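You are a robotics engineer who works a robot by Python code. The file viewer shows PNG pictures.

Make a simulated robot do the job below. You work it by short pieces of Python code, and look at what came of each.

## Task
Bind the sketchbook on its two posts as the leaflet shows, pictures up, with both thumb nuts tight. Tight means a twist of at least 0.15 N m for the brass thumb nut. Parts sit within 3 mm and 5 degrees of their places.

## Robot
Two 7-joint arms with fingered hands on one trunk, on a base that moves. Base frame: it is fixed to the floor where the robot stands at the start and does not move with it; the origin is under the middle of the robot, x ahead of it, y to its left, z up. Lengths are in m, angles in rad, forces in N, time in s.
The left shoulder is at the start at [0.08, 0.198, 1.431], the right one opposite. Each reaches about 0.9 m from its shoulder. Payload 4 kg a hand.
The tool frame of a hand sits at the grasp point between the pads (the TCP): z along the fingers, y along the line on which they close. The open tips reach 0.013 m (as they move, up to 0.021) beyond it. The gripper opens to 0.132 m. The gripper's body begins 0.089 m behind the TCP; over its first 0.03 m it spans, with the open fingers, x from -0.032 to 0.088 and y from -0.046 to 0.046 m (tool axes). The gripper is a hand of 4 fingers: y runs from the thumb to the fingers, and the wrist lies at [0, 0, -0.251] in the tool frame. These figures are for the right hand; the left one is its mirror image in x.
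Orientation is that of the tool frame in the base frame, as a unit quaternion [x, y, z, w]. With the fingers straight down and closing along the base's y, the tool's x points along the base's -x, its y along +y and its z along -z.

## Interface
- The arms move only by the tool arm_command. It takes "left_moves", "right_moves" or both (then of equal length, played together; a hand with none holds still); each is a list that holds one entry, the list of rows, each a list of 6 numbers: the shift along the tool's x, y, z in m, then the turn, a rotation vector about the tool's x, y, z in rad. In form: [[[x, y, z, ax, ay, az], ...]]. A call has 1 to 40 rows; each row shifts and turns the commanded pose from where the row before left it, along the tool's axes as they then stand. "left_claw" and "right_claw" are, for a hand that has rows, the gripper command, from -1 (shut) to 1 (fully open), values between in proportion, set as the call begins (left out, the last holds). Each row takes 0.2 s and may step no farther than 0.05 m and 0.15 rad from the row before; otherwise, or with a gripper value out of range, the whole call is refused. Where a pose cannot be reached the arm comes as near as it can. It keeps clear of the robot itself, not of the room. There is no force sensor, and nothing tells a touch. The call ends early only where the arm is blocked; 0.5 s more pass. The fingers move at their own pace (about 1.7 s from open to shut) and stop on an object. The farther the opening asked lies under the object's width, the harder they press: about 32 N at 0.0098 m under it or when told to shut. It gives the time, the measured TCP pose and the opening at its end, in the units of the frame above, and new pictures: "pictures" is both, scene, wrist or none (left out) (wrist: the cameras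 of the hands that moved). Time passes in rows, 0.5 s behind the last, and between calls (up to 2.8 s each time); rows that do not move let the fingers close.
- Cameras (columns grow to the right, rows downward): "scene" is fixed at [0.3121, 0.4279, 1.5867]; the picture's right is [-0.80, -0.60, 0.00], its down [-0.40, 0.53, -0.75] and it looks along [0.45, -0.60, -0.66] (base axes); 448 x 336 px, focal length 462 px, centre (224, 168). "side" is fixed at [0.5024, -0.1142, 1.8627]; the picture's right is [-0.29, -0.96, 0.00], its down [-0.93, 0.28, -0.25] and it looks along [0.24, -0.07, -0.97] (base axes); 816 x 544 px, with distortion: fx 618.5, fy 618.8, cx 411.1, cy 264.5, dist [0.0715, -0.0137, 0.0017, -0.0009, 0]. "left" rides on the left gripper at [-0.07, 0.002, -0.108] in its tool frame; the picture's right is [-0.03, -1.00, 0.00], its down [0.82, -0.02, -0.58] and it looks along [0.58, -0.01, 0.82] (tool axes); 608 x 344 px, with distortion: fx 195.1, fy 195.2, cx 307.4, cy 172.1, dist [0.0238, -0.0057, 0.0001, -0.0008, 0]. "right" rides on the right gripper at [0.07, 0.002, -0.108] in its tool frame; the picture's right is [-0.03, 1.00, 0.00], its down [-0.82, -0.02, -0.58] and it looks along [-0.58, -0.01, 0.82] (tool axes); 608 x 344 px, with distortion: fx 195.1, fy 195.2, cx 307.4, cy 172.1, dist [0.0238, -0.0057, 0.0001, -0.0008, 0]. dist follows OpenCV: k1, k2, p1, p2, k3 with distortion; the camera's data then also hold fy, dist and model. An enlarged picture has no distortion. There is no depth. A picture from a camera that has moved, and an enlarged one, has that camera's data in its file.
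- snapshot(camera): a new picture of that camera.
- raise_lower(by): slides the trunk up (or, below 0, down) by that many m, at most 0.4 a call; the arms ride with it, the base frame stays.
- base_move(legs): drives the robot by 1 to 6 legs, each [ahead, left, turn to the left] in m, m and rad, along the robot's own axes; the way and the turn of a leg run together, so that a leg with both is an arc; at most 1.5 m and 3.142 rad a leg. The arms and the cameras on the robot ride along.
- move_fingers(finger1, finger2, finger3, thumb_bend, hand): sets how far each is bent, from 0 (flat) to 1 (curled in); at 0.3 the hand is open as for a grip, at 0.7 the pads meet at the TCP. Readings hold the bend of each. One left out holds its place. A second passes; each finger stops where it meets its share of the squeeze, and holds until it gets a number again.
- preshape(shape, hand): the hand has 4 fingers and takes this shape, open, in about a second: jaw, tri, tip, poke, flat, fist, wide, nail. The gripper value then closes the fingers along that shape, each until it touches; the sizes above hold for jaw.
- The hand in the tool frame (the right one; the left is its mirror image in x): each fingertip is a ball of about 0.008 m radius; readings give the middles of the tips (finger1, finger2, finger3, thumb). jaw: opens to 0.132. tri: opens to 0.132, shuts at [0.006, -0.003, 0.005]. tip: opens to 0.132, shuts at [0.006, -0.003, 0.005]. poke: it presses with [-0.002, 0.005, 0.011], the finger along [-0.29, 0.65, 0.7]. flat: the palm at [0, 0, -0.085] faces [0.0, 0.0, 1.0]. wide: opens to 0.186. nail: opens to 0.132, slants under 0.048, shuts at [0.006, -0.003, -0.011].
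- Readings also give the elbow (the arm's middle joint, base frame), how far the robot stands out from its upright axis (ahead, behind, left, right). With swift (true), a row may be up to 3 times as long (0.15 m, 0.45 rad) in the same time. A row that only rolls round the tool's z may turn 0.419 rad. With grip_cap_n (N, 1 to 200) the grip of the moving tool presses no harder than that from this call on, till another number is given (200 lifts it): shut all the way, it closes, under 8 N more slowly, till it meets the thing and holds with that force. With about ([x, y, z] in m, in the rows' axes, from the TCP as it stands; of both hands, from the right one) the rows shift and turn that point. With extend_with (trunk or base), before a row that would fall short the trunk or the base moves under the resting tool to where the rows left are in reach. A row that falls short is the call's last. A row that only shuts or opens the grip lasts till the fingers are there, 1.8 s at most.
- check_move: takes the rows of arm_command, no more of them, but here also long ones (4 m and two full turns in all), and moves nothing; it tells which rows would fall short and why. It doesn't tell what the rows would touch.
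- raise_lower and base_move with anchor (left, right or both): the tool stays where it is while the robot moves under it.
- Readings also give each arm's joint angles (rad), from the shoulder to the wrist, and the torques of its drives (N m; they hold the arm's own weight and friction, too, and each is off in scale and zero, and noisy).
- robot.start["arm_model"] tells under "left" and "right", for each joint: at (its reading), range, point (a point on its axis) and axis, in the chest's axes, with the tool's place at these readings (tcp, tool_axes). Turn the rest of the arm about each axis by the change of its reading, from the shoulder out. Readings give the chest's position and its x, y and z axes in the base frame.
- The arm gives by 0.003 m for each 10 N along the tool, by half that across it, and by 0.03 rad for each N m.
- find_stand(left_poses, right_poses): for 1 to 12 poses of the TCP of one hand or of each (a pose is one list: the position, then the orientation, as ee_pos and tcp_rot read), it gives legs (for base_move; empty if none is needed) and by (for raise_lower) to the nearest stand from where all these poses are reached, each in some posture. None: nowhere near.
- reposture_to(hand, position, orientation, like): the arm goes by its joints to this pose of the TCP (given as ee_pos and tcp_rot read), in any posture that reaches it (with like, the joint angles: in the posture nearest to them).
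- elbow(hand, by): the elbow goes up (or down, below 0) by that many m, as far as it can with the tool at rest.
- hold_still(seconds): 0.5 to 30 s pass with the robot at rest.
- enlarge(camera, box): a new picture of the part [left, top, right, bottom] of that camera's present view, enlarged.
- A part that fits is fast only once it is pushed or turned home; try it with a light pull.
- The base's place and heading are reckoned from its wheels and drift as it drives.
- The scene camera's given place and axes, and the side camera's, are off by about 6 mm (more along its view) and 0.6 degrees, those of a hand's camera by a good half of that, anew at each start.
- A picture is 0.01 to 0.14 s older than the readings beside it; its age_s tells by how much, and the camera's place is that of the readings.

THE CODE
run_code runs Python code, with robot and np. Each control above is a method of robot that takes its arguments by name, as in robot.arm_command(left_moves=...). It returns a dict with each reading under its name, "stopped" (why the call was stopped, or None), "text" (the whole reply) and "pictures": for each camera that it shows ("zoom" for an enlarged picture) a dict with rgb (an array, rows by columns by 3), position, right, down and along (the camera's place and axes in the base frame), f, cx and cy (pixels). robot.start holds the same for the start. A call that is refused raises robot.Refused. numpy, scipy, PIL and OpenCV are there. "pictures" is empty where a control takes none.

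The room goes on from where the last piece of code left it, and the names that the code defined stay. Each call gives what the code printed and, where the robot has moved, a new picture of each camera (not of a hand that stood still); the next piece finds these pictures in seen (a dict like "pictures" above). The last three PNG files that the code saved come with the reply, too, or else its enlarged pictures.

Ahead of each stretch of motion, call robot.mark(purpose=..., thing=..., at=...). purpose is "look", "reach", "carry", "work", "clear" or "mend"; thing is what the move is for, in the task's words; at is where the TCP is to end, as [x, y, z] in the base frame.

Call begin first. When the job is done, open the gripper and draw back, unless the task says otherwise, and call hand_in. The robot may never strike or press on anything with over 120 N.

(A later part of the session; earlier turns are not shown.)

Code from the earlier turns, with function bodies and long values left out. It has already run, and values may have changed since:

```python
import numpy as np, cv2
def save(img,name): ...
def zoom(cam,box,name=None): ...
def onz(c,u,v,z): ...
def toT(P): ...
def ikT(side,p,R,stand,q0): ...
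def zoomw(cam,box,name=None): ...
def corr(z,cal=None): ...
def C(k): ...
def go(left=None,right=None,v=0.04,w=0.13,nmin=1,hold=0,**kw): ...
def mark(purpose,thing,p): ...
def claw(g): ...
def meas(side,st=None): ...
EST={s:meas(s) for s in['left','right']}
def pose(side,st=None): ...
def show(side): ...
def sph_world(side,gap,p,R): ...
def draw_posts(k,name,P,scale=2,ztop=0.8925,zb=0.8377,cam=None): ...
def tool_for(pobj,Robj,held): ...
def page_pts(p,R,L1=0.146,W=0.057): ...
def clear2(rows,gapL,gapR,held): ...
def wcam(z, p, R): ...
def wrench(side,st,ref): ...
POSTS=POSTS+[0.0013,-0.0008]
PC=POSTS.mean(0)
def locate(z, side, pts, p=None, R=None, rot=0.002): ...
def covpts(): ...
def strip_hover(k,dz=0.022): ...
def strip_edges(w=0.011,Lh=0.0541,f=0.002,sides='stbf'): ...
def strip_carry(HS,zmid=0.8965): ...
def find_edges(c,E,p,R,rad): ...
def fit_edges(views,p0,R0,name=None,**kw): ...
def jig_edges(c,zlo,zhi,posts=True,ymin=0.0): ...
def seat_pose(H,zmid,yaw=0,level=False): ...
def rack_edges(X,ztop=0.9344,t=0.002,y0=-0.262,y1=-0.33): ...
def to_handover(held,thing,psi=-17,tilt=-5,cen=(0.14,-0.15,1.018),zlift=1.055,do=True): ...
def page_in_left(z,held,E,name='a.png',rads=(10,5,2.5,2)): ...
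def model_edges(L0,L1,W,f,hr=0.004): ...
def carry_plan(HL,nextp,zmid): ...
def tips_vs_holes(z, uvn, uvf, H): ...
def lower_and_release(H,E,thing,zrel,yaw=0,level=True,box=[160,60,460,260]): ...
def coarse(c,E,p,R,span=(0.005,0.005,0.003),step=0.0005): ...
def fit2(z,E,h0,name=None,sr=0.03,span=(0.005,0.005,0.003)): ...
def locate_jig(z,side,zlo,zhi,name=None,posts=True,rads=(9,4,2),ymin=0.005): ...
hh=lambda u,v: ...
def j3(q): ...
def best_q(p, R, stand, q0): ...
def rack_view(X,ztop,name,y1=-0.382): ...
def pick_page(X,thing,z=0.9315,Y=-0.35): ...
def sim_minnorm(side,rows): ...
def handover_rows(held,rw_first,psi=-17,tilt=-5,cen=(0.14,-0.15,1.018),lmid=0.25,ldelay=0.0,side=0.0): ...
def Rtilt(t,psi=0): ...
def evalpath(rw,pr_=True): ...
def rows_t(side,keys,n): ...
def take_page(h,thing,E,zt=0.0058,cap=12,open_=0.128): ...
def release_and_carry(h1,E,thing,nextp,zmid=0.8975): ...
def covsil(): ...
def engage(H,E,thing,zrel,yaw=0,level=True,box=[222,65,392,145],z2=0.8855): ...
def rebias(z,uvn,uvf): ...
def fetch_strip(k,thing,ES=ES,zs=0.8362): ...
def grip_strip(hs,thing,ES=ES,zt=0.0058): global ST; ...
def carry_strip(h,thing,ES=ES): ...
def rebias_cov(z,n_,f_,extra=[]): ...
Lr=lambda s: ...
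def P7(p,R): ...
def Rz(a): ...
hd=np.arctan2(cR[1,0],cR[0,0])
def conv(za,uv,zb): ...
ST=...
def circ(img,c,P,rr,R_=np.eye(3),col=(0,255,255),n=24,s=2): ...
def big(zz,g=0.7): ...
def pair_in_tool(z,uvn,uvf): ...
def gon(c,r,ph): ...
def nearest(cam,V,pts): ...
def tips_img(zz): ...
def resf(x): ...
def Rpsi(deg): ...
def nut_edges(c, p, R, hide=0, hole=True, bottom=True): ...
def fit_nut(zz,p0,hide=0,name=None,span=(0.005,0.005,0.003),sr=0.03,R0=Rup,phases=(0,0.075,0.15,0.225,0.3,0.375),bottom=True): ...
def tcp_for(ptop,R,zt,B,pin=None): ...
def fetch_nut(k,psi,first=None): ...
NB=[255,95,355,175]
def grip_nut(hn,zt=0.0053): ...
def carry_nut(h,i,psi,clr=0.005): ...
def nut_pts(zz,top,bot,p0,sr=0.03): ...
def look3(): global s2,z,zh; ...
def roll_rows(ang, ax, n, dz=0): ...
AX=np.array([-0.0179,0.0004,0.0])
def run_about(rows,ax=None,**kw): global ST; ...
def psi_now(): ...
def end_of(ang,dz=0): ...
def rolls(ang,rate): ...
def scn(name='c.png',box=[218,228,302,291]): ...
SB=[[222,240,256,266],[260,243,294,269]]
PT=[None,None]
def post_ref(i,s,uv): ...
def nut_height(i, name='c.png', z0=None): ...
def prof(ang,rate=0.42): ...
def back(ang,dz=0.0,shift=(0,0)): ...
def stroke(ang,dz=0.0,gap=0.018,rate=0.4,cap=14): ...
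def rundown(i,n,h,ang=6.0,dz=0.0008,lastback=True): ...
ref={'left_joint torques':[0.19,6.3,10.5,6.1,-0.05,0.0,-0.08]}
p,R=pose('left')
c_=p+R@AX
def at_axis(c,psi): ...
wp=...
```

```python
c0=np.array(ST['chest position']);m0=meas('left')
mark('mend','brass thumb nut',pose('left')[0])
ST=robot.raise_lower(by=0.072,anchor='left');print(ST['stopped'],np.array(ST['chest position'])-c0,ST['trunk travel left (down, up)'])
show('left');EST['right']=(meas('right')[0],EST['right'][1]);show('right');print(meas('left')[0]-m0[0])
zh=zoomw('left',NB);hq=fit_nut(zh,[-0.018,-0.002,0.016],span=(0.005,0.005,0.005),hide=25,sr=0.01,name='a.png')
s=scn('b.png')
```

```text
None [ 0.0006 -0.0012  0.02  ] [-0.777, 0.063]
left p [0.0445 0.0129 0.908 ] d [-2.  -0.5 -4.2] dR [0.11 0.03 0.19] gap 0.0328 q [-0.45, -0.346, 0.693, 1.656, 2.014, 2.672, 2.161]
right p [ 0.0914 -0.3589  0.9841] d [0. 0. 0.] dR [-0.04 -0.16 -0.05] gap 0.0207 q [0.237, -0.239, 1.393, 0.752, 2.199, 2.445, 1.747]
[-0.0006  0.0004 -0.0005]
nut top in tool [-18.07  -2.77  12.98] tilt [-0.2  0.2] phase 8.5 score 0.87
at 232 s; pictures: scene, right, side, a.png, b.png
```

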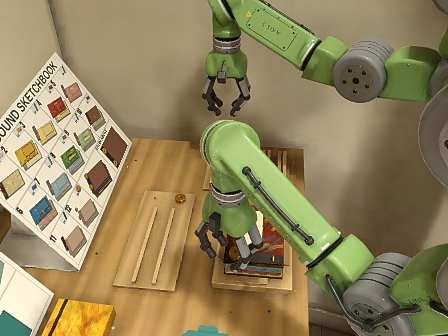

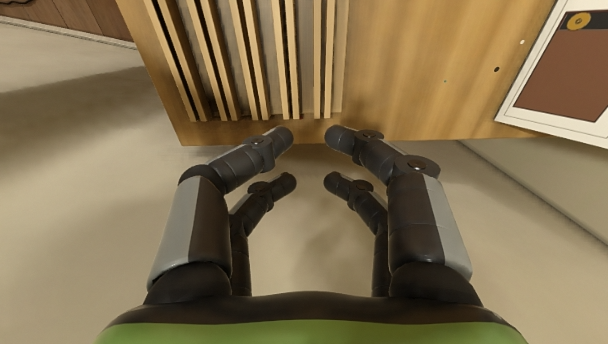

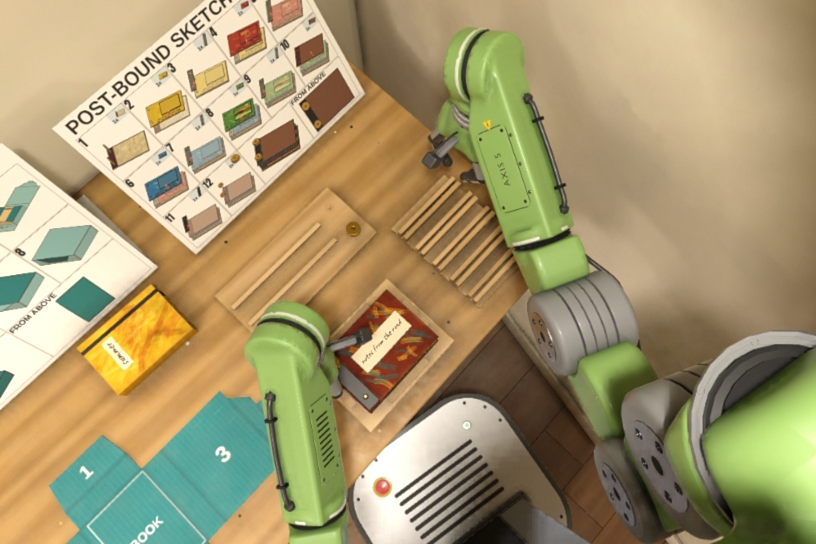

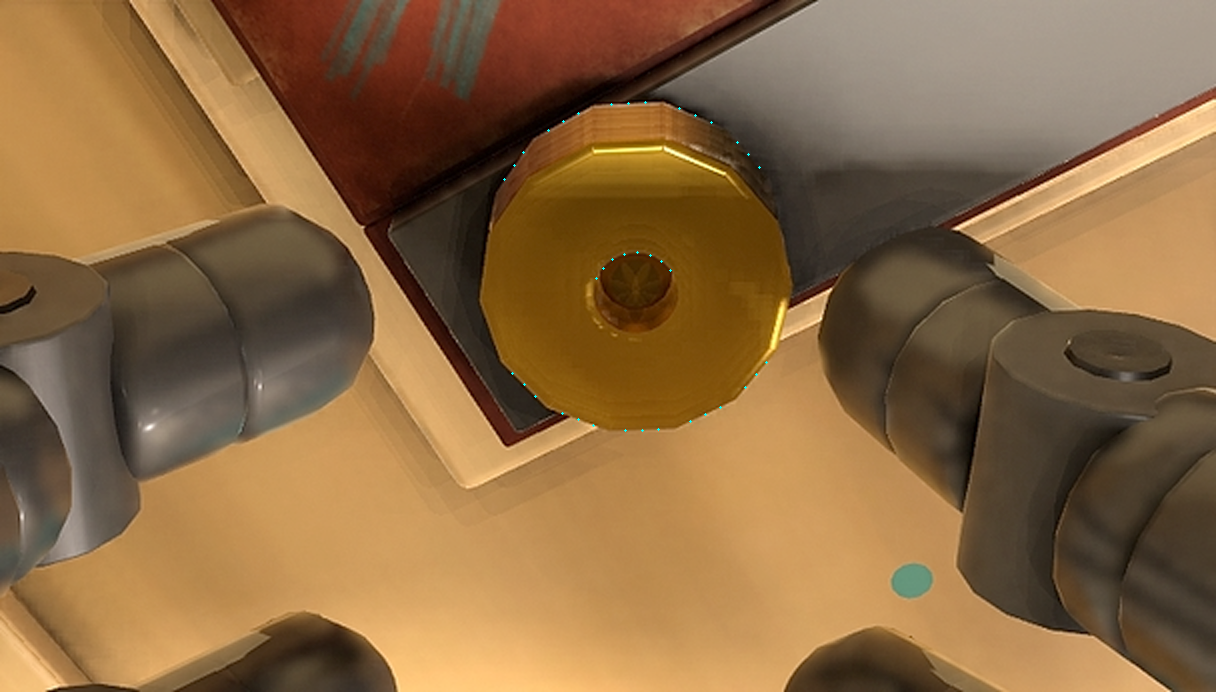

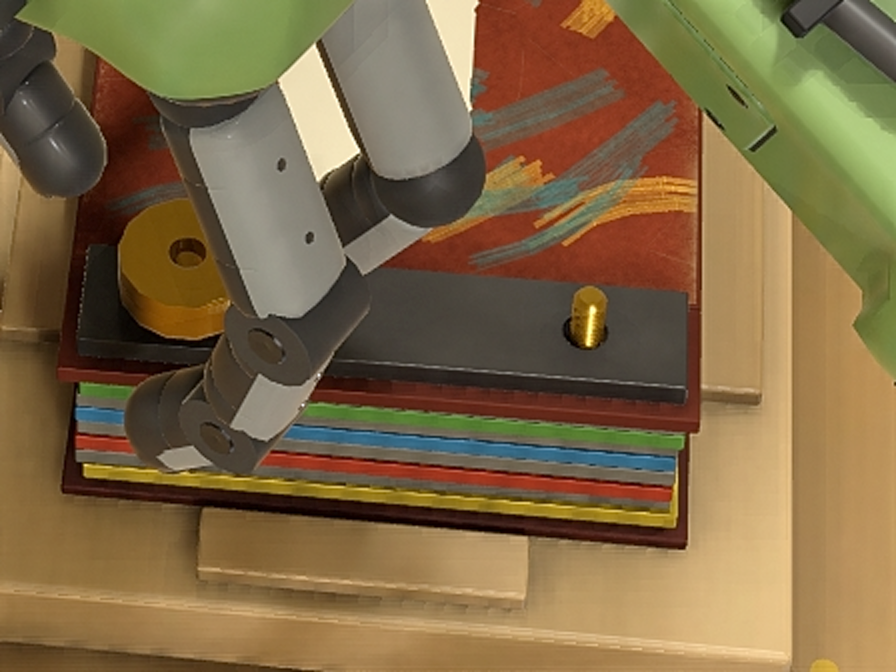

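```python
print(ST['text'][:700]);print(ST['chest position'],ST['trunk travel left (down, up)'])
print(robot.start['text'][:1500])
```

```text
clock: 232.1
left_ee_pos: [0.6265, -0.006, 0.908]
left_tcp_rot: [0.704, 0.71, 0.0, -0.001]
left_finger_gap: 0.0328
left_shape: jaw
left_bend: [0.6, 0.6, 0.6, 0.6]
left_fingertips: [[-0.0184, 0.0249, 0.005], [0.0178, 0.025, 0.0055], [0.0186, -0.025, 0.0049], [-0.0176, -0.0258, 0.0058]]
left_joint angles: [-0.45, -0.346, 0.693, 1.656, 2.014, 2.672, 2.161]
left_joint torques: [-0.1, 6.13, 11.16, 6.78, -0.1, 0.1, -0.13]
left_elbow: [0.3357, 0.0351, 1.0643]
right_ee_pos: [0.8546, -0.3034, 0.9841]
right_tcp_rot: [0.498, 0.867, 0.001, 0.001]
right_finger_gap: 0.0207
right_shape: jaw
right_bend: [0.64, 0.64, 0.64, 0.64]
right_fingertips: [[0.018, 0.0176, 0.0053], [-0.0181, 0.0181, 0.0044], [-0.0179,
[0.2898, -0.1752, 1.3685] [-0.777, 0.063]
clock: 0.0
left_ee_pos: [0.3853, 0.0504, 1.0376]
left_tcp_rot: [0.001, 1.0, -0.001, -0.001]
left_finger_gap: 0.132
left_shape: jaw
left_bend: [0.3, 0.3, 0.3, 0.3]
left_fingertips: [[-0.0189, 0.0736, 0.0044], [0.018, 0.074, 0.0054], [0.0183, -0.0742, 0.0052], [-0.0184, -0.0737, 0.0053]]
left_joint angles: [-0.45, -0.548, 1.26, 1.328, 1.92, 2.782, -2.344]
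left_joint torques: [0.24, 6.68, 12.8, 6.89, -0.09, 0.01, -0.04]
left_elbow: [0.1235, 0.1747, 1.1831]
right_ee_pos: [0.3791, -0.2589, 1.0356]
right_tcp_rot: [0.0, 1.0, -0.001, -0.001]
right_finger_gap: 0.132
right_shape: jaw
right_bend: [0.3, 0.3, 0.3, 0.3]
right_fingertips: [[0.018, 0.0739, 0.0048], [-0.018, 0.0749, 0.0041], [-0.0185, -0.0739, 0.0049], [0.0178, -0.0746, 0.0051]]
right_joint angles: [0.199, -0.693, 1.288, 1.449, 1.908, 2.796, 0.138]
right_joint torques: [-0.14, 5.9, 11.17, 6.56, -0.02, 0.16, -0.09]
right_elbow: [0.0964, -0.2026, 1.1826]
trunk travel left (down, up): [-0.84, 0.0]
robot x, y, heading: [-0.0, -0.0006, -0.002]
stands out: [0.48, 0.275, 0.311, 0.341]
chest position: [0.0019, 0.0005, 1.4299]
chest axes: [[1.0, 0.0, -0.0012], [0.0, 1.0, 0.0004], [0.0012, -0.0004, 1.0]]
at 232 s; pictures: none, as the robot has not moved
```

```python
c0=np.array(ST['chest position']);m0=meas('left')
mark('mend','brass thumb nut',pose('left')[0])
ST=robot.raise_lower(by=0.06,anchor='left');print(ST['stopped'],ST['clock'],np.array(ST['chest position'])-c0,ST['trunk travel left (down, up)'])
show('left');EST['right']=(meas('right')[0],EST['right'][1]);show('right');print(meas('left')[0]-m0[0])
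zh=zoomw('left',NB);hq=fit_nut(zh,[-0.018,-0.002,0.013],span=(0.005,0.005,0.005),hide=25,sr=0.01,name='a.png')
```

```text
None 234.7 [0.0003 0.0002 0.0458] [-0.837, 0.003]
left p [0.0443 0.0129 0.908 ] d [-2.2 -0.4 -4.2] dR [0.11 0.03 0.19] gap 0.0328 q [-0.45, -0.34, 0.614, 1.595, 2.243, 2.382, 2.389]
right p [ 0.0907 -0.3598  1.0452] d [0. 0. 0.] dR [ 0.01 -0.26 -0.05] gap 0.0207 q [0.237, -0.248, 1.468, 0.693, 2.189, 2.459, 1.735]
[-0.0002  0.      0.    ]
nut top in tool [-17.94  -2.6   13.04] tilt [-0.2  0.1] phase 8.6 score 0.84
at 235 s; pictures: scene, right, side, a.png
```

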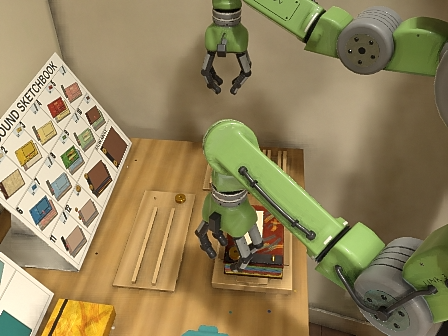

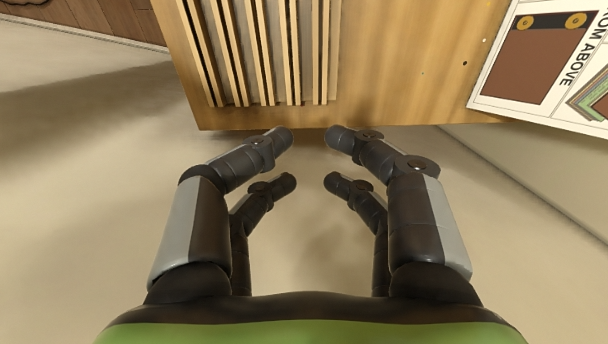

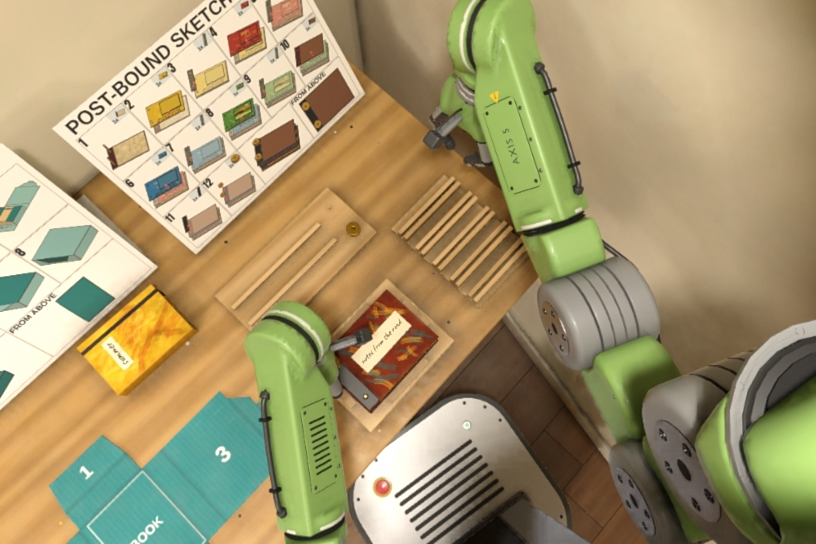

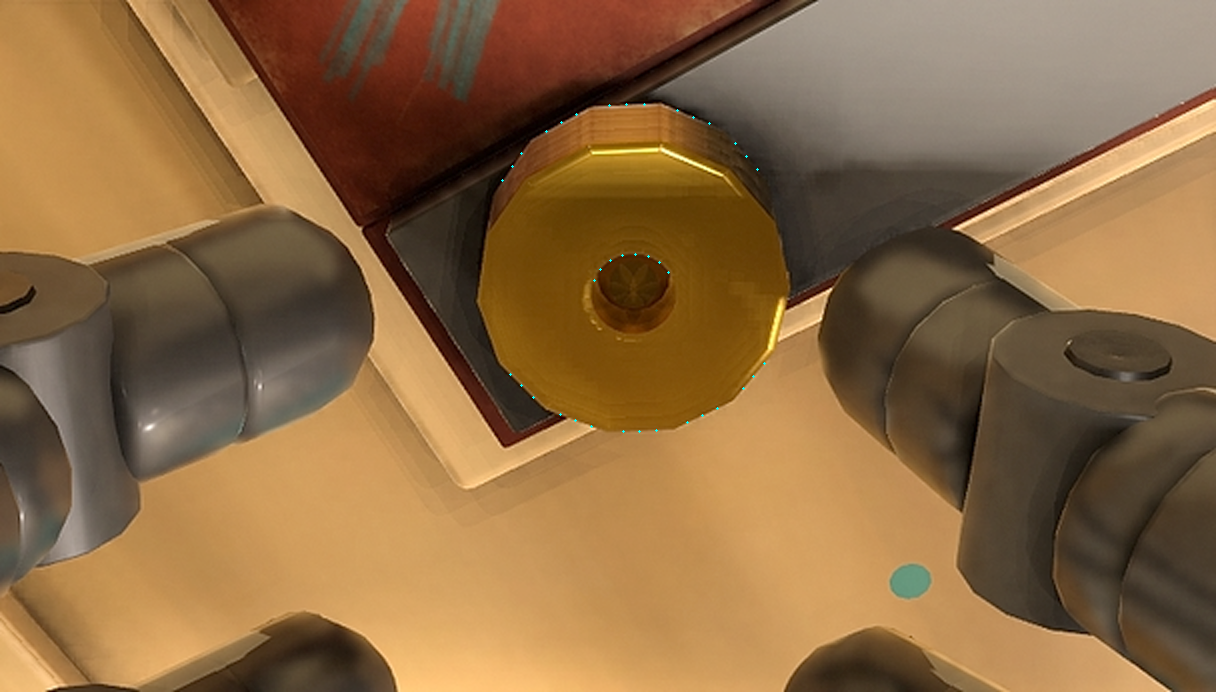

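```python
for i in(0,1): PT[i]=PT[i]+[-0.0024,0,0];POSTS[i]=(POSTS[i][0]-0.0024,POSTS[i][1])
PC=np.array(PC)+[-0.0024,0]
def back(ang,dz=0.0,shift=(0,0),lift=0.0025,rate=0.42):
    R=pose('left')[1];d=R.T@np.array([shift[0],shift[1],0]);A=prof(-ang,rate)
    mark('work','brass thumb nut',end_of(-ang,dz))
    rows=[[0.]*6]+[[0,0,dz/len(A),0,0,float(a)] for a in A];rows[1][0]=float(d[0]);rows[1][1]=float(d[1])
    rows[1][2]-=lift;rows[-1][2]+=lift*0.6;rows[-2][2]+=lift*0.4
    run_about(rows,swift=True,left_claw=claw(0.034));print('  chest',ST['chest position'])
def qok():
    q=ST['left_joint angles'];d=meas('left')[0]-pose('left')[0]
    ok=q[5]<2.72 and q[2]<1.62 and abs(q[6])<2.95 and not ST['stopped'] and np.linalg.norm(d-[-0.001,0.001,-0.002])<0.005
    if not ok: print('CHECK')
    return ok
p,R=pose('left');t=p+R@(hq[0]-[-0.0179,0.0003,0.0042])
mark('reach','brass thumb nut',t);go(left=[(t,R)],v=0.005,sync=0)
zh=zoomw('left',NB);hq=fit_nut(zh,[-0.018,0,0.004],span=(0.003,0.003,0.003),hide=20,sr=0.01)
if np.linalg.norm(hq[0][:2]-AX[:2])<0.002 and 0.002<hq[0][2]<0.0056:
    stroke(5.5,0.0008,rate=0.36)
    if qok():
        back(5.7);print(psi_now());qok();nut_height(0,'c.png')
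        zh=zoomw('left',NB);hq=fit_nut(zh,[-0.018,0,0.004],span=(0.003,0.003,0.003),hide=20,sr=0.01,name='a.png')
```

```text
left p [0.044  0.0159 0.8979] d [ 0.   1.1 -5.5] dR [0.19 0.17 0.19] gap 0.0328 q [-0.447, -0.337, 0.586, 1.597, 2.269, 2.344, 2.414]
nut top in tool [-19.04  -0.69   4.49] tilt [-0.2  0.1] phase 8.4 score 0.93
left p [0.03   0.0164 0.8974] d [-0.4  0.1 -5.2] dR [ 0.32 -0.04 -0.1 ] gap 0.0174 q [-0.475, -0.703, 1.223, 1.127, 2.461, 2.028, -2.869]
  t 239.8 torques [-1.89, 5.59, 12.07, 6.79, 0.58, 0.2, -0.18] tips [-0.0178, 0.0187, 0.0047] [-0.0184, -0.0156, 0.0054]
left p [0.0396 0.0152 0.8986] d [-1.1 -1.  -4. ] dR [ 0.25 -0.03  0.26] gap 0.0346 q [-0.454, -0.29, 0.471, 1.677, 2.251, 2.365, 2.608]
  t 244.3 torques [0.37, 5.79, 9.67, 6.46, 0.01, -0.02, -0.07] tips [-0.0179, 0.0263, 0.0045] [-0.0192, -0.0246, 0.0052]
  chest [0.2905, -0.1734, 1.4181]
251.459155902617
nut top over post tip 2.50 mm, dx 1.50, phase 18.9, score 2.16
nut top in tool [-17.26   2.25   5.25] tilt [0.1 0.2] phase 15.8 score 0.89
at 244 s; pictures: scene, left, side, c.png, a.png
```

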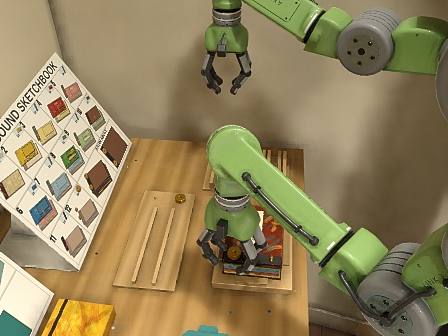

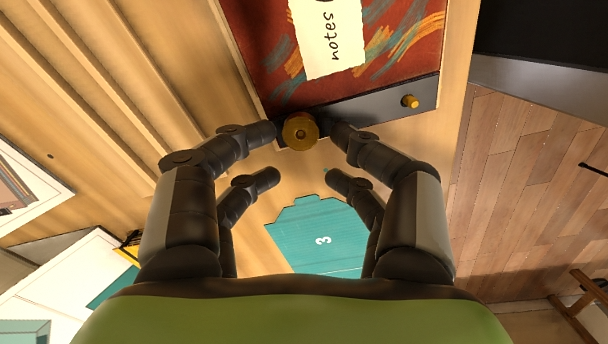

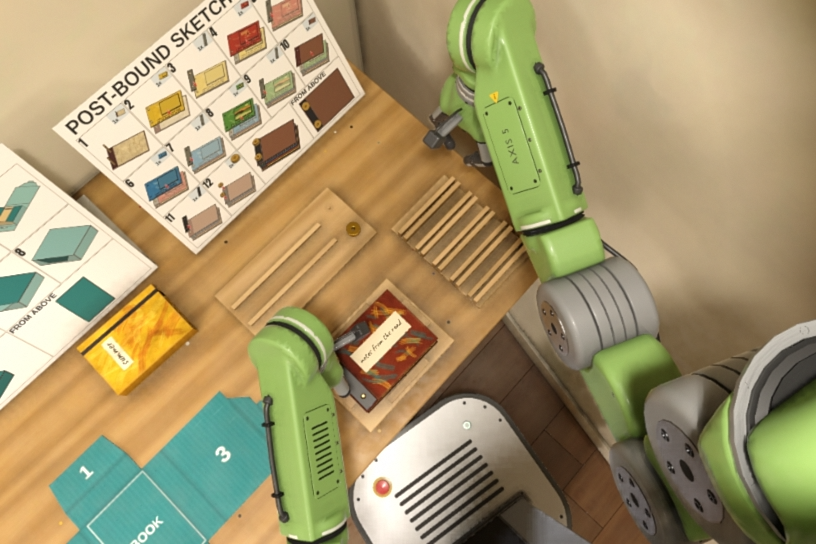

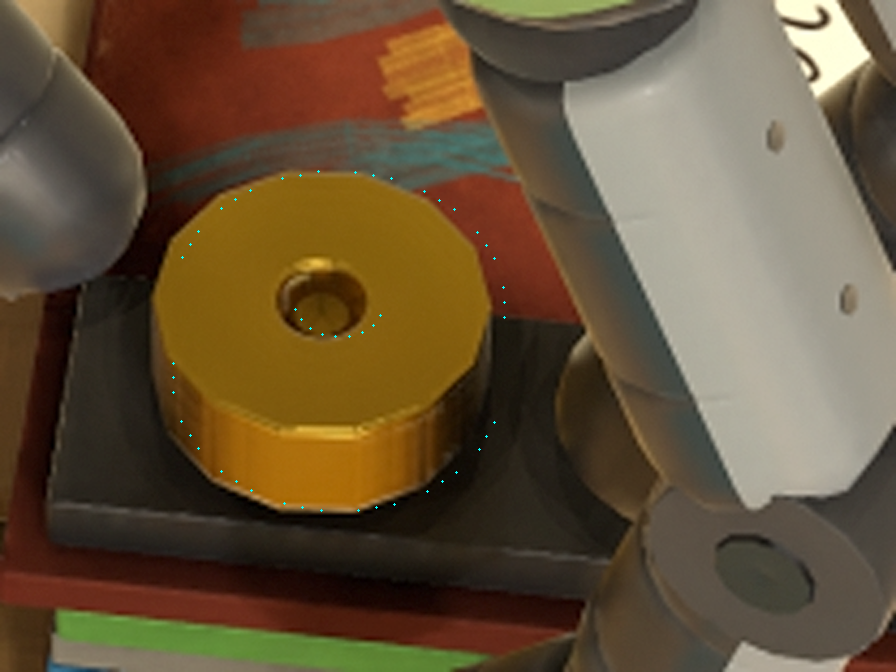

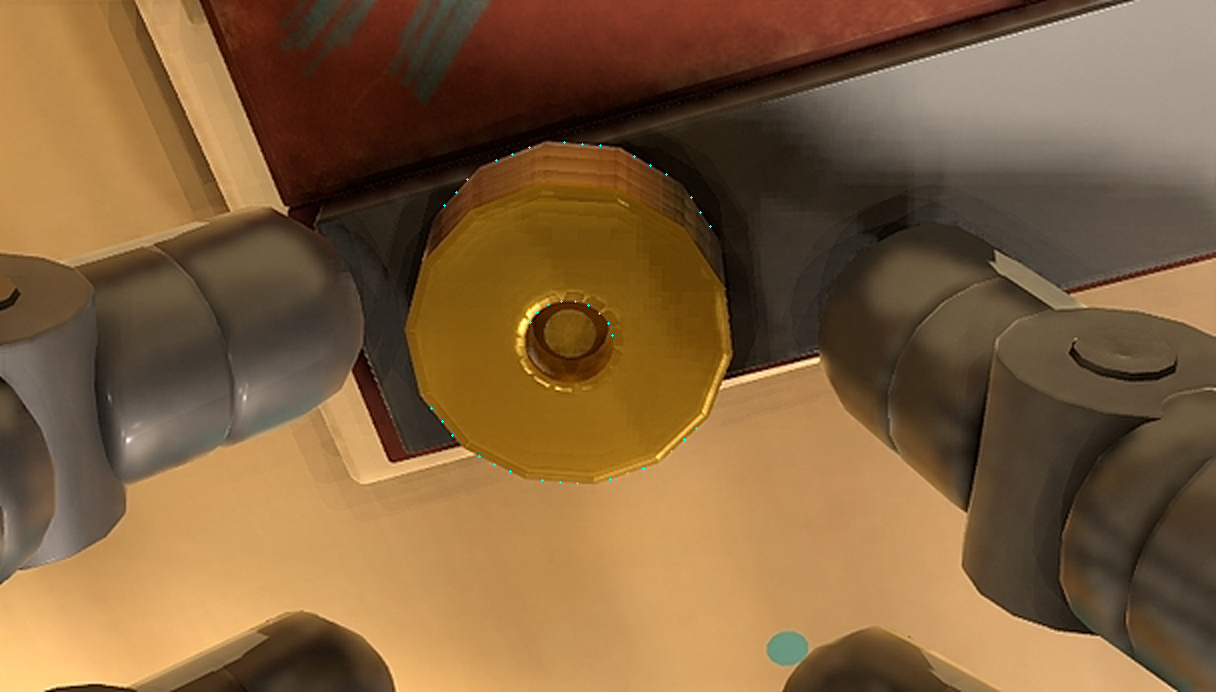

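```python
def stroke(ang,dz=0.0,gap=0.018,rate=0.36,cap=14,shift=(0,0,0)):
    A=prof(ang,rate);mark('work','brass thumb nut',end_of(ang,dz))
    rows=[[0.]*6]+[[0,0,dz/len(A),0,0,float(a)] for a in A]
    for k in range(3): rows[1][k]+=float(shift[k])
    run_about(rows,swift=True,left_claw=claw(gap),grip_cap_n=cap)
def qok():
    q=ST['left_joint angles'];d=meas('left')[0]-pose('left')[0]
    ok=q[5]<2.72 and q[2]<1.62 and abs(q[6])<2.97 and not ST['stopped'] and np.linalg.norm(d-DREF)<0.005
    if not ok: print('CHECK')
    return ok
DREF=np.array([-0.001,0.0003,-0.0045])
def seen_nut(name=None,hide=20,zt=0.005):
    global zh
    zh=zoomw('left',NB);return fit_nut(zh,[-0.018,0,zt],span=(0.004,0.004,0.003),hide=hide,sr=0.01,name=name)
for k in range(2):
    sh=0.5*(hq[0]-AX)*[1,1,0];sh[2]=0.0004 if k==0 else 0
    stroke(5.7,0.0008,shift=sh);seen_nut(hide=35)
    if not qok(): break
    back(5.7);hq=seen_nut('a.png')
    if not qok() or np.linalg.norm(hq[0][:2]-AX[:2])>0.003: break
s2=zoom('scene',SB[0]);save(big(s2,0.8),'b.png');s=scn()
```

```text
left p [0.0324 0.0164 0.8973] d [ 1.   0.1 -4.1] dR [0.09 0.07 0.01] gap 0.0175 q [-0.468, -0.658, 1.136, 1.201, 2.44, 2.068, -2.897]
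  t 249.0 torques [-0.18, 5.6, 11.14, 6.7, -0.09, -0.07, -0.08] tips [-0.018, 0.0185, 0.0059] [-0.0191, -0.019, 0.0063]
nut top in tool [-17.19  -0.11   7.95] tilt [ 0.3 -2.3] phase 6.9 score 0.85
left p [0.0404 0.0153 0.8978] d [-1.3 -0.8 -3.6] dR [0.17 0.19 0.26] gap 0.0345 q [-0.452, -0.234, 0.372, 1.737, 2.231, 2.398, 2.581]
  t 253.1 torques [-0.22, 7.07, 9.75, 6.59, -0.12, 0.08, -0.12] tips [-0.0187, 0.025, 0.0051] [-0.0175, -0.0253, 0.0051]
  chest [0.2904, -0.1734, 1.4181]
nut top in tool [-17.2    1.4    5.12] tilt [0.1 0.3] phase 24.5 score 0.84
left p [0.0316 0.0148 0.8984] d [-0.4 -1.7 -2.2] dR [ 0.02  0.16 -0.1 ] gap 0.0173 q [-0.469, -0.616, 1.058, 1.265, 2.419, 2.114, -2.923]
  t 258.0 torques [0.0, 2.14, 9.21, 5.73, -0.58, 0.09, -0.11] tips [-0.0179, 0.0167, 0.0044] [-0.0184, -0.0172, 0.0044]
nut top in tool [-19.28  -2.72   9.31] tilt [-0.  -0.2] phase 4.1 score 0.29
left p [0.0406 0.015  0.8967] d [-1.6 -1.3 -3.9] dR [-0.08  0.21  0.42] gap 0.0335 q [-0.449, -0.225, 0.342, 1.745, 2.253, 2.372, 2.601]
  t 262.2 torques [0.63, 5.96, 9.93, 6.95, -0.19, 0.0, -0.06] tips [-0.0172, 0.0244, 0.0052] [-0.0193, -0.0254, 0.0049]
  chest [0.2899, -0.175, 1.4212]
nut top in tool [-24.97  -2.67   2.13] tilt [0. 0.] phase 17.2 score 0.09
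at 262 s; pictures: scene, side, a.png, b.png, c.png
```

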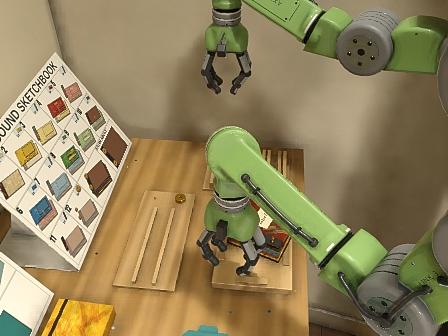

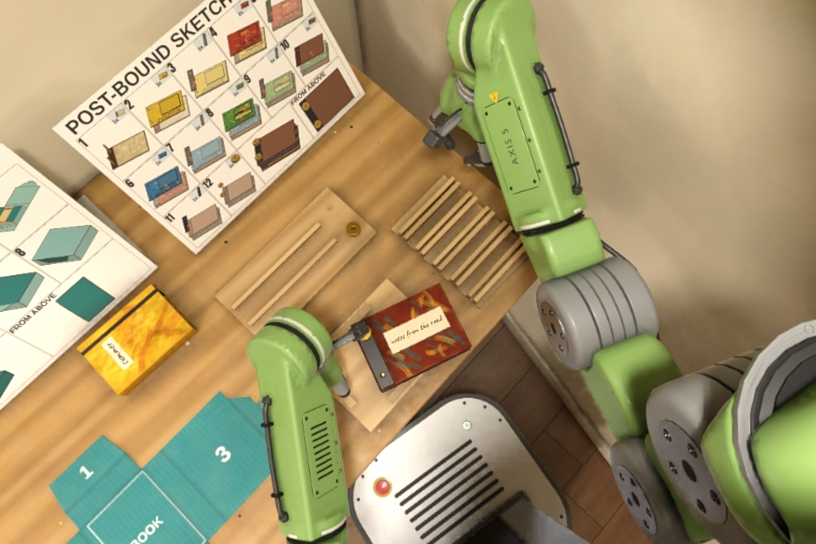

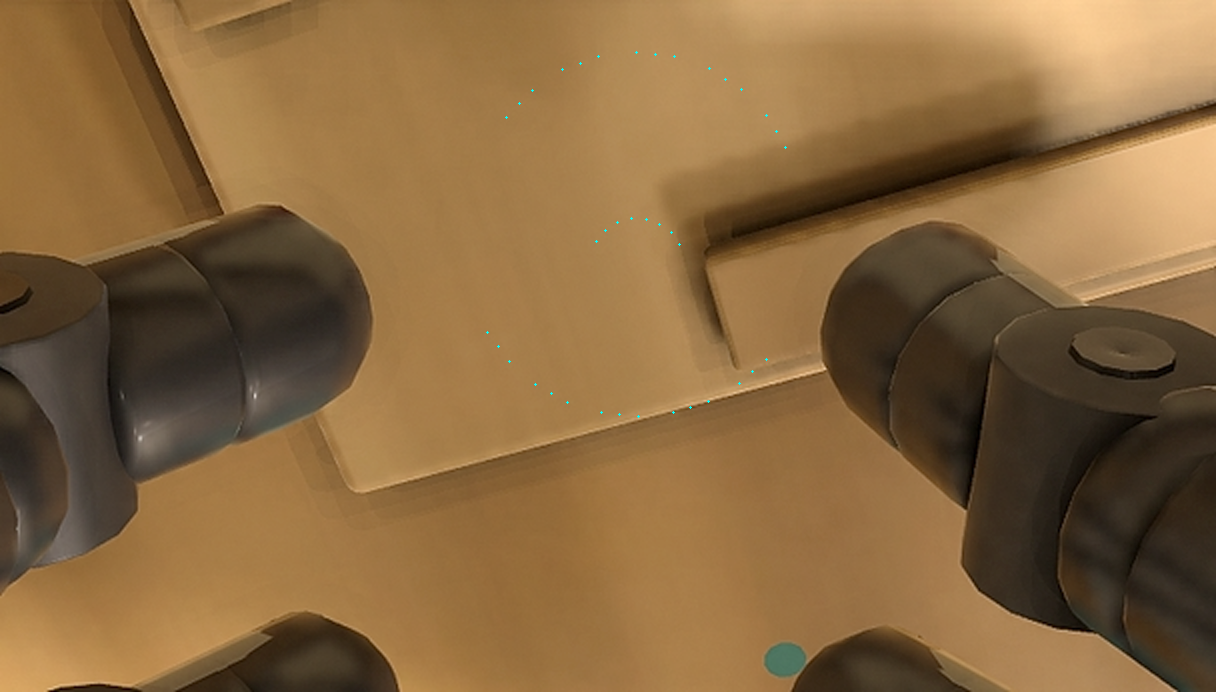

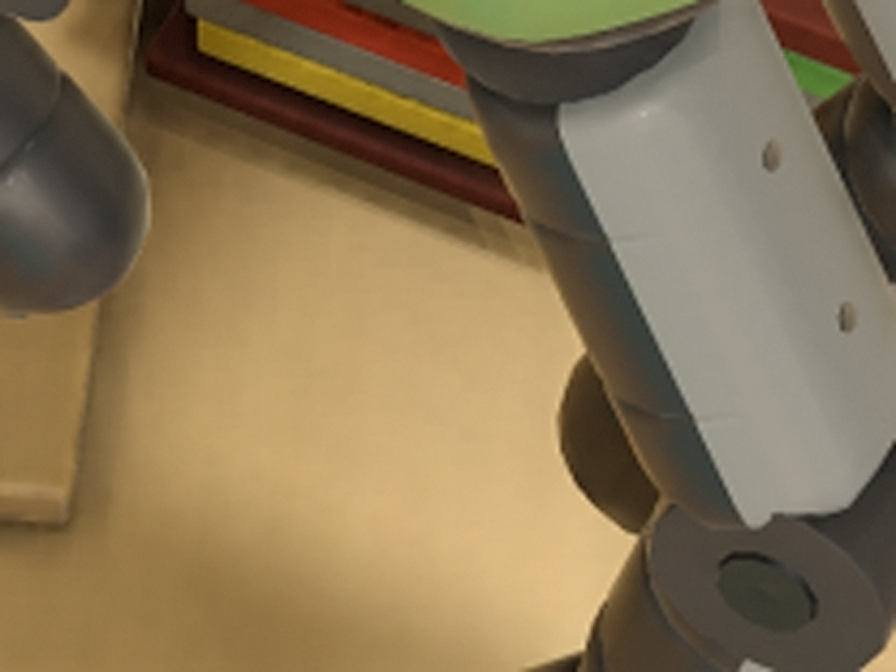

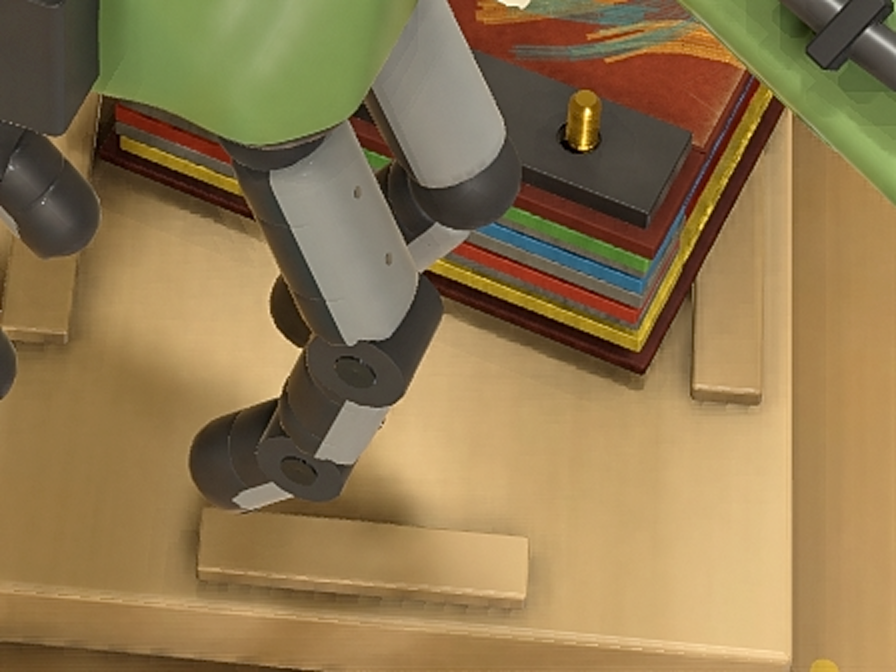

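```python
sd=zoom('side',[315,265,525,440]);sd['cam']='side';save(big(sd,0.9),'a.png')
sc_=zoom('scene',[205,190,325,300]);sc_['cam']='scene';save(big(sc_,0.9),'b.png')
zl=zoomw('left',[150,0,500,200]);save(big(zl,0.85),'c.png')
```

```text
at 262 s; pictures: a.png, b.png, c.png
```

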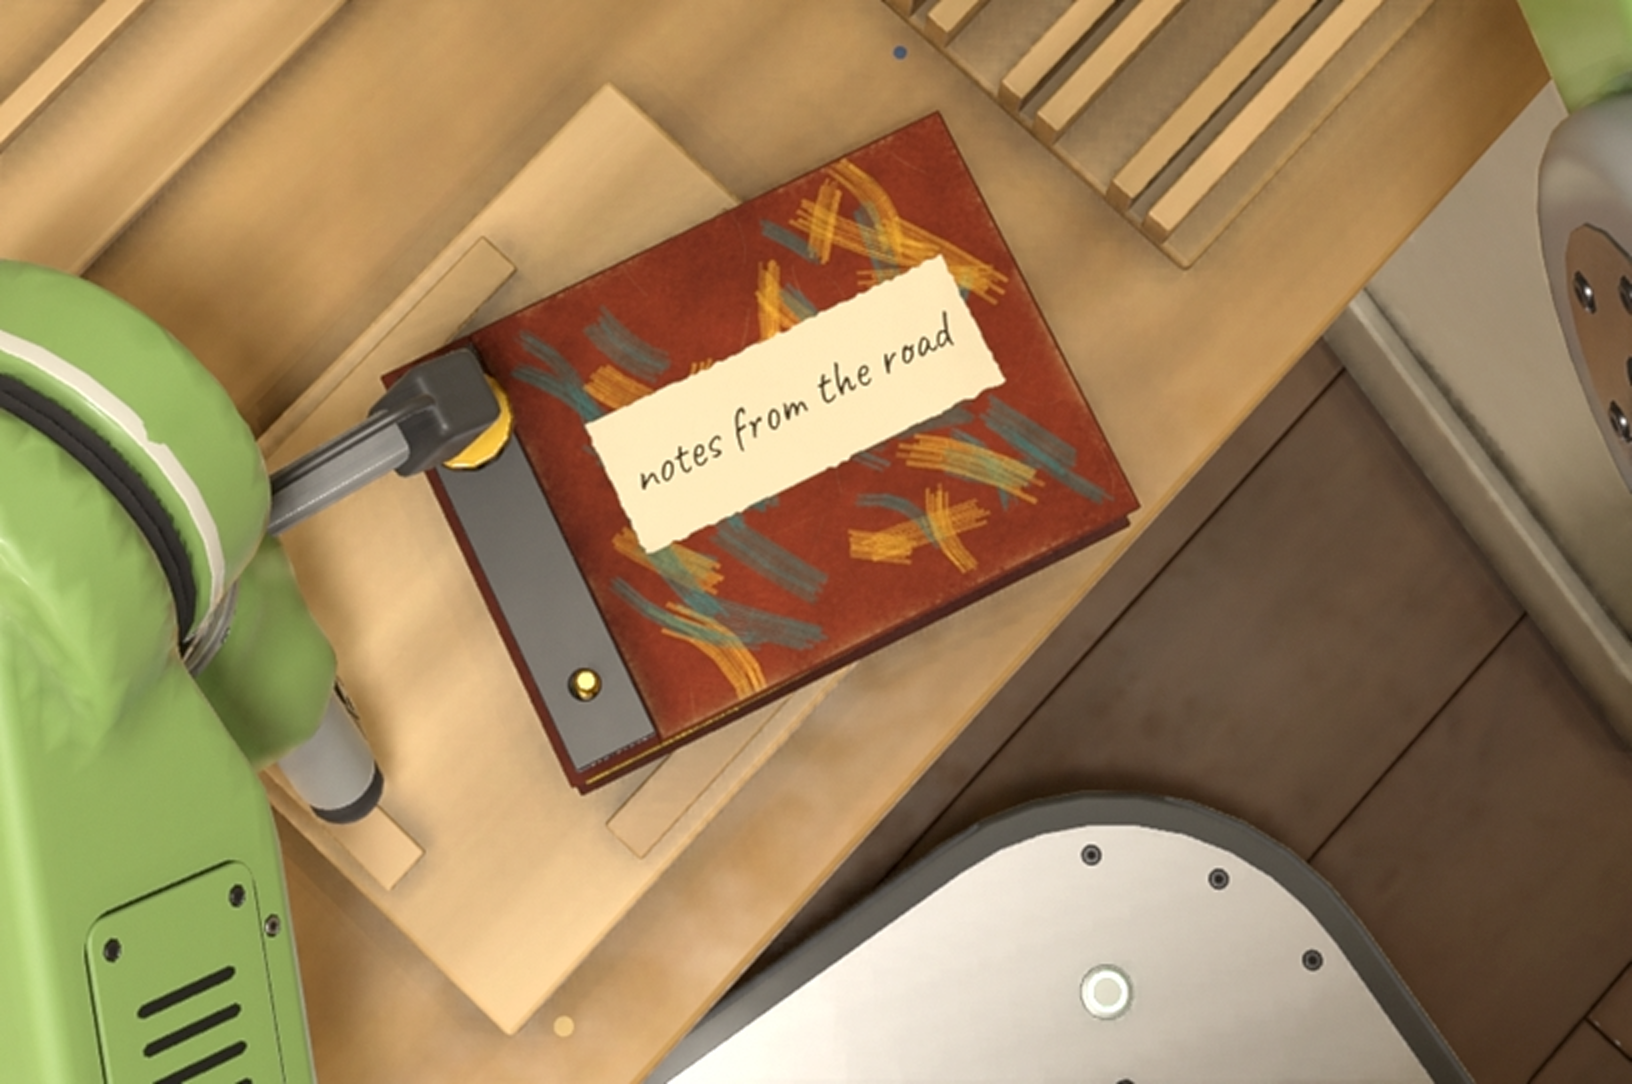

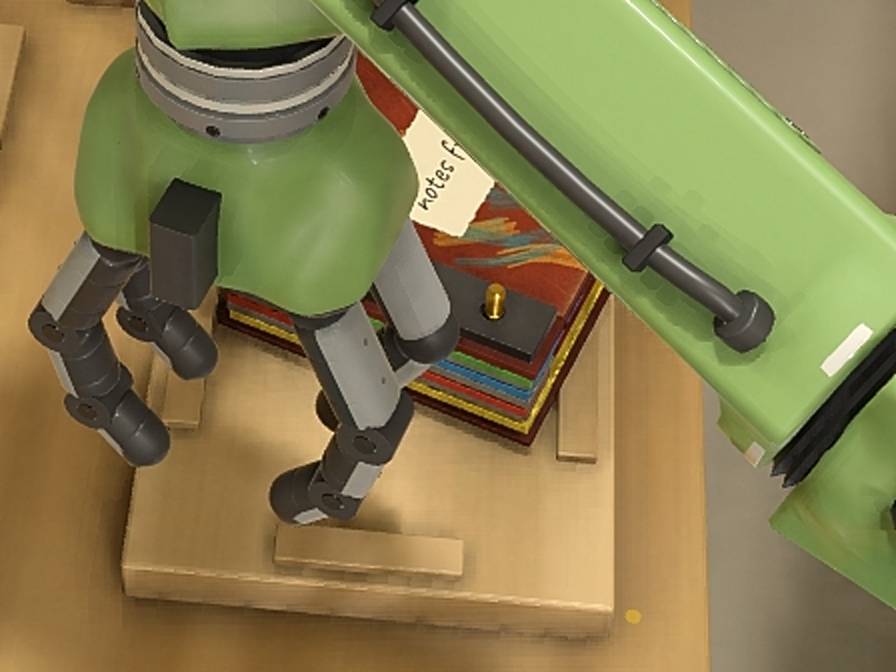

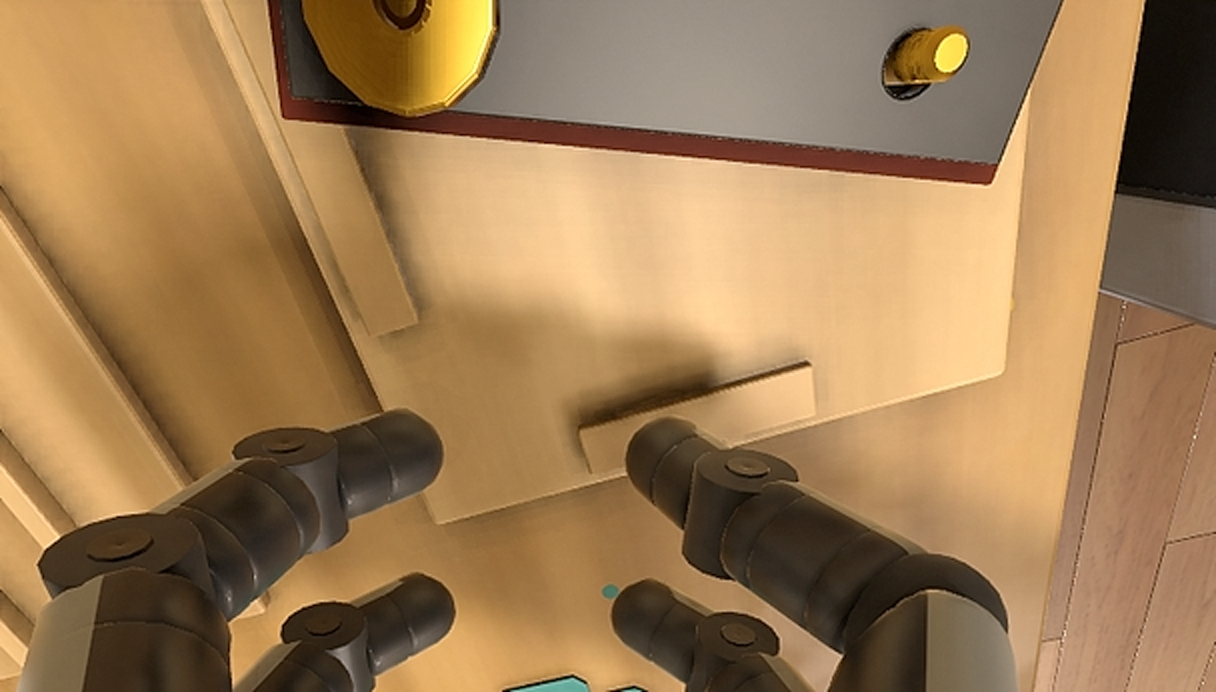

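```python
cd=corr(sd);cc=corr(sc_)
def onT(c,uv,z): return toT(onz(c,*hh(*uv),z))
for nm,uv,zz_ in[('cover spine far',(382,377),0.8745),('cover spine near',(571,786),0.875),('cover fore far',(939,111),0.878),('cover fore near',(1139,507),0.879),('back spine near',(583,795),0.8345),('back fore near',(1131,523),0.838),('post near',(585,680),0.891),
  ('far fence end in',(517,269),0.837),('far fence end out',(485,236),0.837),('near fence end in',(608,824),0.837),('near fence end out',(641,857),0.837),('spine fence in',(423,852),0.837),('spine fence out',(390,888),0.837),('jig',(608,84),0.8337),('jig',(511,1033),0.8337),('table edge',(1545,80),0.818),('table edge',(640,1080),0.818),('rack',(1187,268),0.824)]:
    print(nm,onT(cd,uv,zz_).round(4))
print('scene')
for nm,uv,zz_ in[('near fence in',(558,456),0.837),('far fence in',(199,422),0.837),('spine fence',(277,524),0.837),('',(463,541),0.837)]: print(nm,onT(cc,uv,zz_).round(4))
zq=zoomw('left',[225,0,315,45]);save(big(zq,0.8),'a.png')
s3=zoom('scene',[255,225,300,270]);s3['cam']='scene';save(big(s3,0.8),'b.png')
```

```text
cover spine far [ 0.0585 -0.0633  0.8745]
cover spine near [-0.0486 -0.0219  0.875 ]
cover fore far [ 0.0007 -0.2125  0.878 ]
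cover fore near [-0.1062 -0.1708  0.879 ]
back spine near [-0.0497 -0.0227  0.8345]
back fore near [-0.1071 -0.1727  0.838 ]
post near [-0.0343 -0.0428  0.891 ]
far fence end in [ 0.0591 -0.1109  0.837 ]
far fence end out [ 0.0717 -0.1115  0.837 ]
near fence end in [-0.0597 -0.0218  0.837 ]
near fence end out [-0.0717 -0.0215  0.837 ]
spine fence in [-0.0295  0.0161  0.837 ]
spine fence out [-0.0297  0.0285  0.837 ]
jig [ 0.0772 -0.1652  0.8337]
jig [-0.0776  0.0333  0.8337]
table edge [-0.1093 -0.3463  0.818 ]
table edge [-0.1097  0.0196  0.818 ]
rack [-0.072  -0.2372  0.824 ]
scene
near fence in [-0.0594 -0.0228  0.837 ]
far fence in [ 0.0594 -0.0236  0.837 ]
spine fence [0.03   0.0141 0.837 ]
 [-0.0297  0.0141  0.837 ]
at 262 s; pictures: a.png, b.png
```

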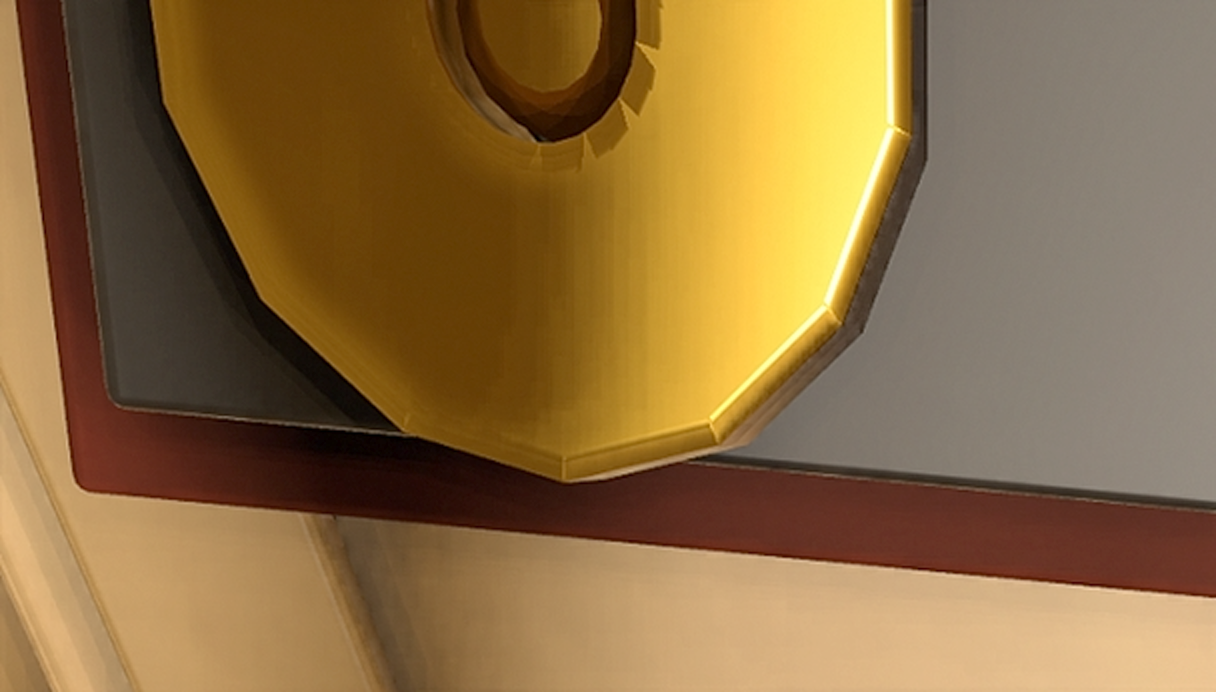

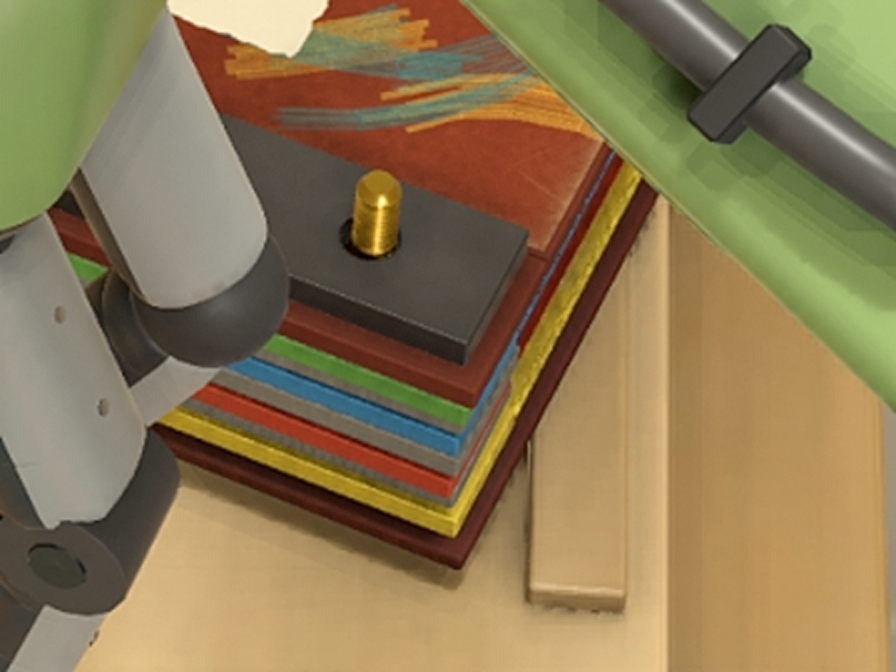

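```python
K0=np.array([0.0585,-0.0633]);TH0=np.arctan2(-0.0633+0.0219,0.0585+0.0486);print(np.degrees(TH0))
SG=0.128
def book(K,th):
    w=np.array([np.cos(th),np.sin(th),0]);u=np.array([np.sin(th),-np.cos(th),0]);O=np.r_[K,0]-0.0574*w+0.0135*u;return O,u,w
def steady_pose(K,th,z,tilt):
    O,u,w=book(K,th);t=np.radians(tilt)
    x_=u*np.cos(t)-np.array([0,0,np.sin(t)]);z_=-u*np.sin(t)-np.array([0,0,np.cos(t)]);R=np.stack([x_,np.cross(z_,x_),z_],1)
    return O+SG*u+[0,0,z]-R@np.array([-0.018,0,0.0057]),R
g0=steady_pose(K0,TH0,0.8758,12);g1=steady_pose((0.0574,0.0135),0,0.8722,12);print(g0[0],g1[0],np.linalg.det(g0[1]))
cp=toT(ST['chest position'])
q=np.array(ST['right_joint angles']);q[6]=-1
for g in(g0,g1):
    q,e=ikT('right',*g,(cp[0],cp[1],hd,cp[2]),q);print(q.round(2),e)
# clearance of the two hands with the left turning on either post
for X in(0.036,-0.036):
    m=[]
    for psi in range(-80,281,20):
        pl,Rl=at_axis([X,0,0.895],psi);cl,rl=sph_world('left',0.034,pl,Rl);cr,rr=sph_world('right',0.11,*g1)
        m.append((np.linalg.norm(cl[:,None]-cr[None],axis=2)-rl[:,None]-rr[None]).min())
    print(np.round(m,3))
print(pose('right'),meas('right'),pose('left')[0])
```

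```text
-21.13423988036722
[-0.0528 -0.1921  0.8776] [ 0.     -0.1468  0.874 ] 1.0000000000000002
[ 0.08 -0.82  0.92  1.53  2.71  1.96 -0.56] 3.684502678105708e-05
[-0.13 -0.59  0.89  1.34  2.66  2.05 -0.76] 2.652369965988103e-05
[0.049 0.064 0.071 0.063 0.056 0.053 0.045 0.031 0.028 0.038 0.053 0.055 0.06  0.067 0.074 0.057 0.045 0.042 0.049]
[0.042 0.045 0.056 0.073 0.067 0.059 0.054 0.052 0.037 0.028 0.031 0.046 0.053 0.057 0.063 0.072 0.065 0.05  0.042]
(array([ 0.0907, -0.3598,  1.0452]), array([[ 0.,  1.,  0.],
       [ 1., -0., -0.],
       [-0., -0., -1.]])) (array([ 0.0908, -0.3593,  1.0434]), array([[ 0.0008,  1.    ,  0.0027],
       [ 1.    , -0.0008, -0.0007],
       [-0.0007,  0.0027, -1.    ]])) [0.0423 0.0164 0.9006]
at 262 s; pictures: none, as the robot has not moved
```

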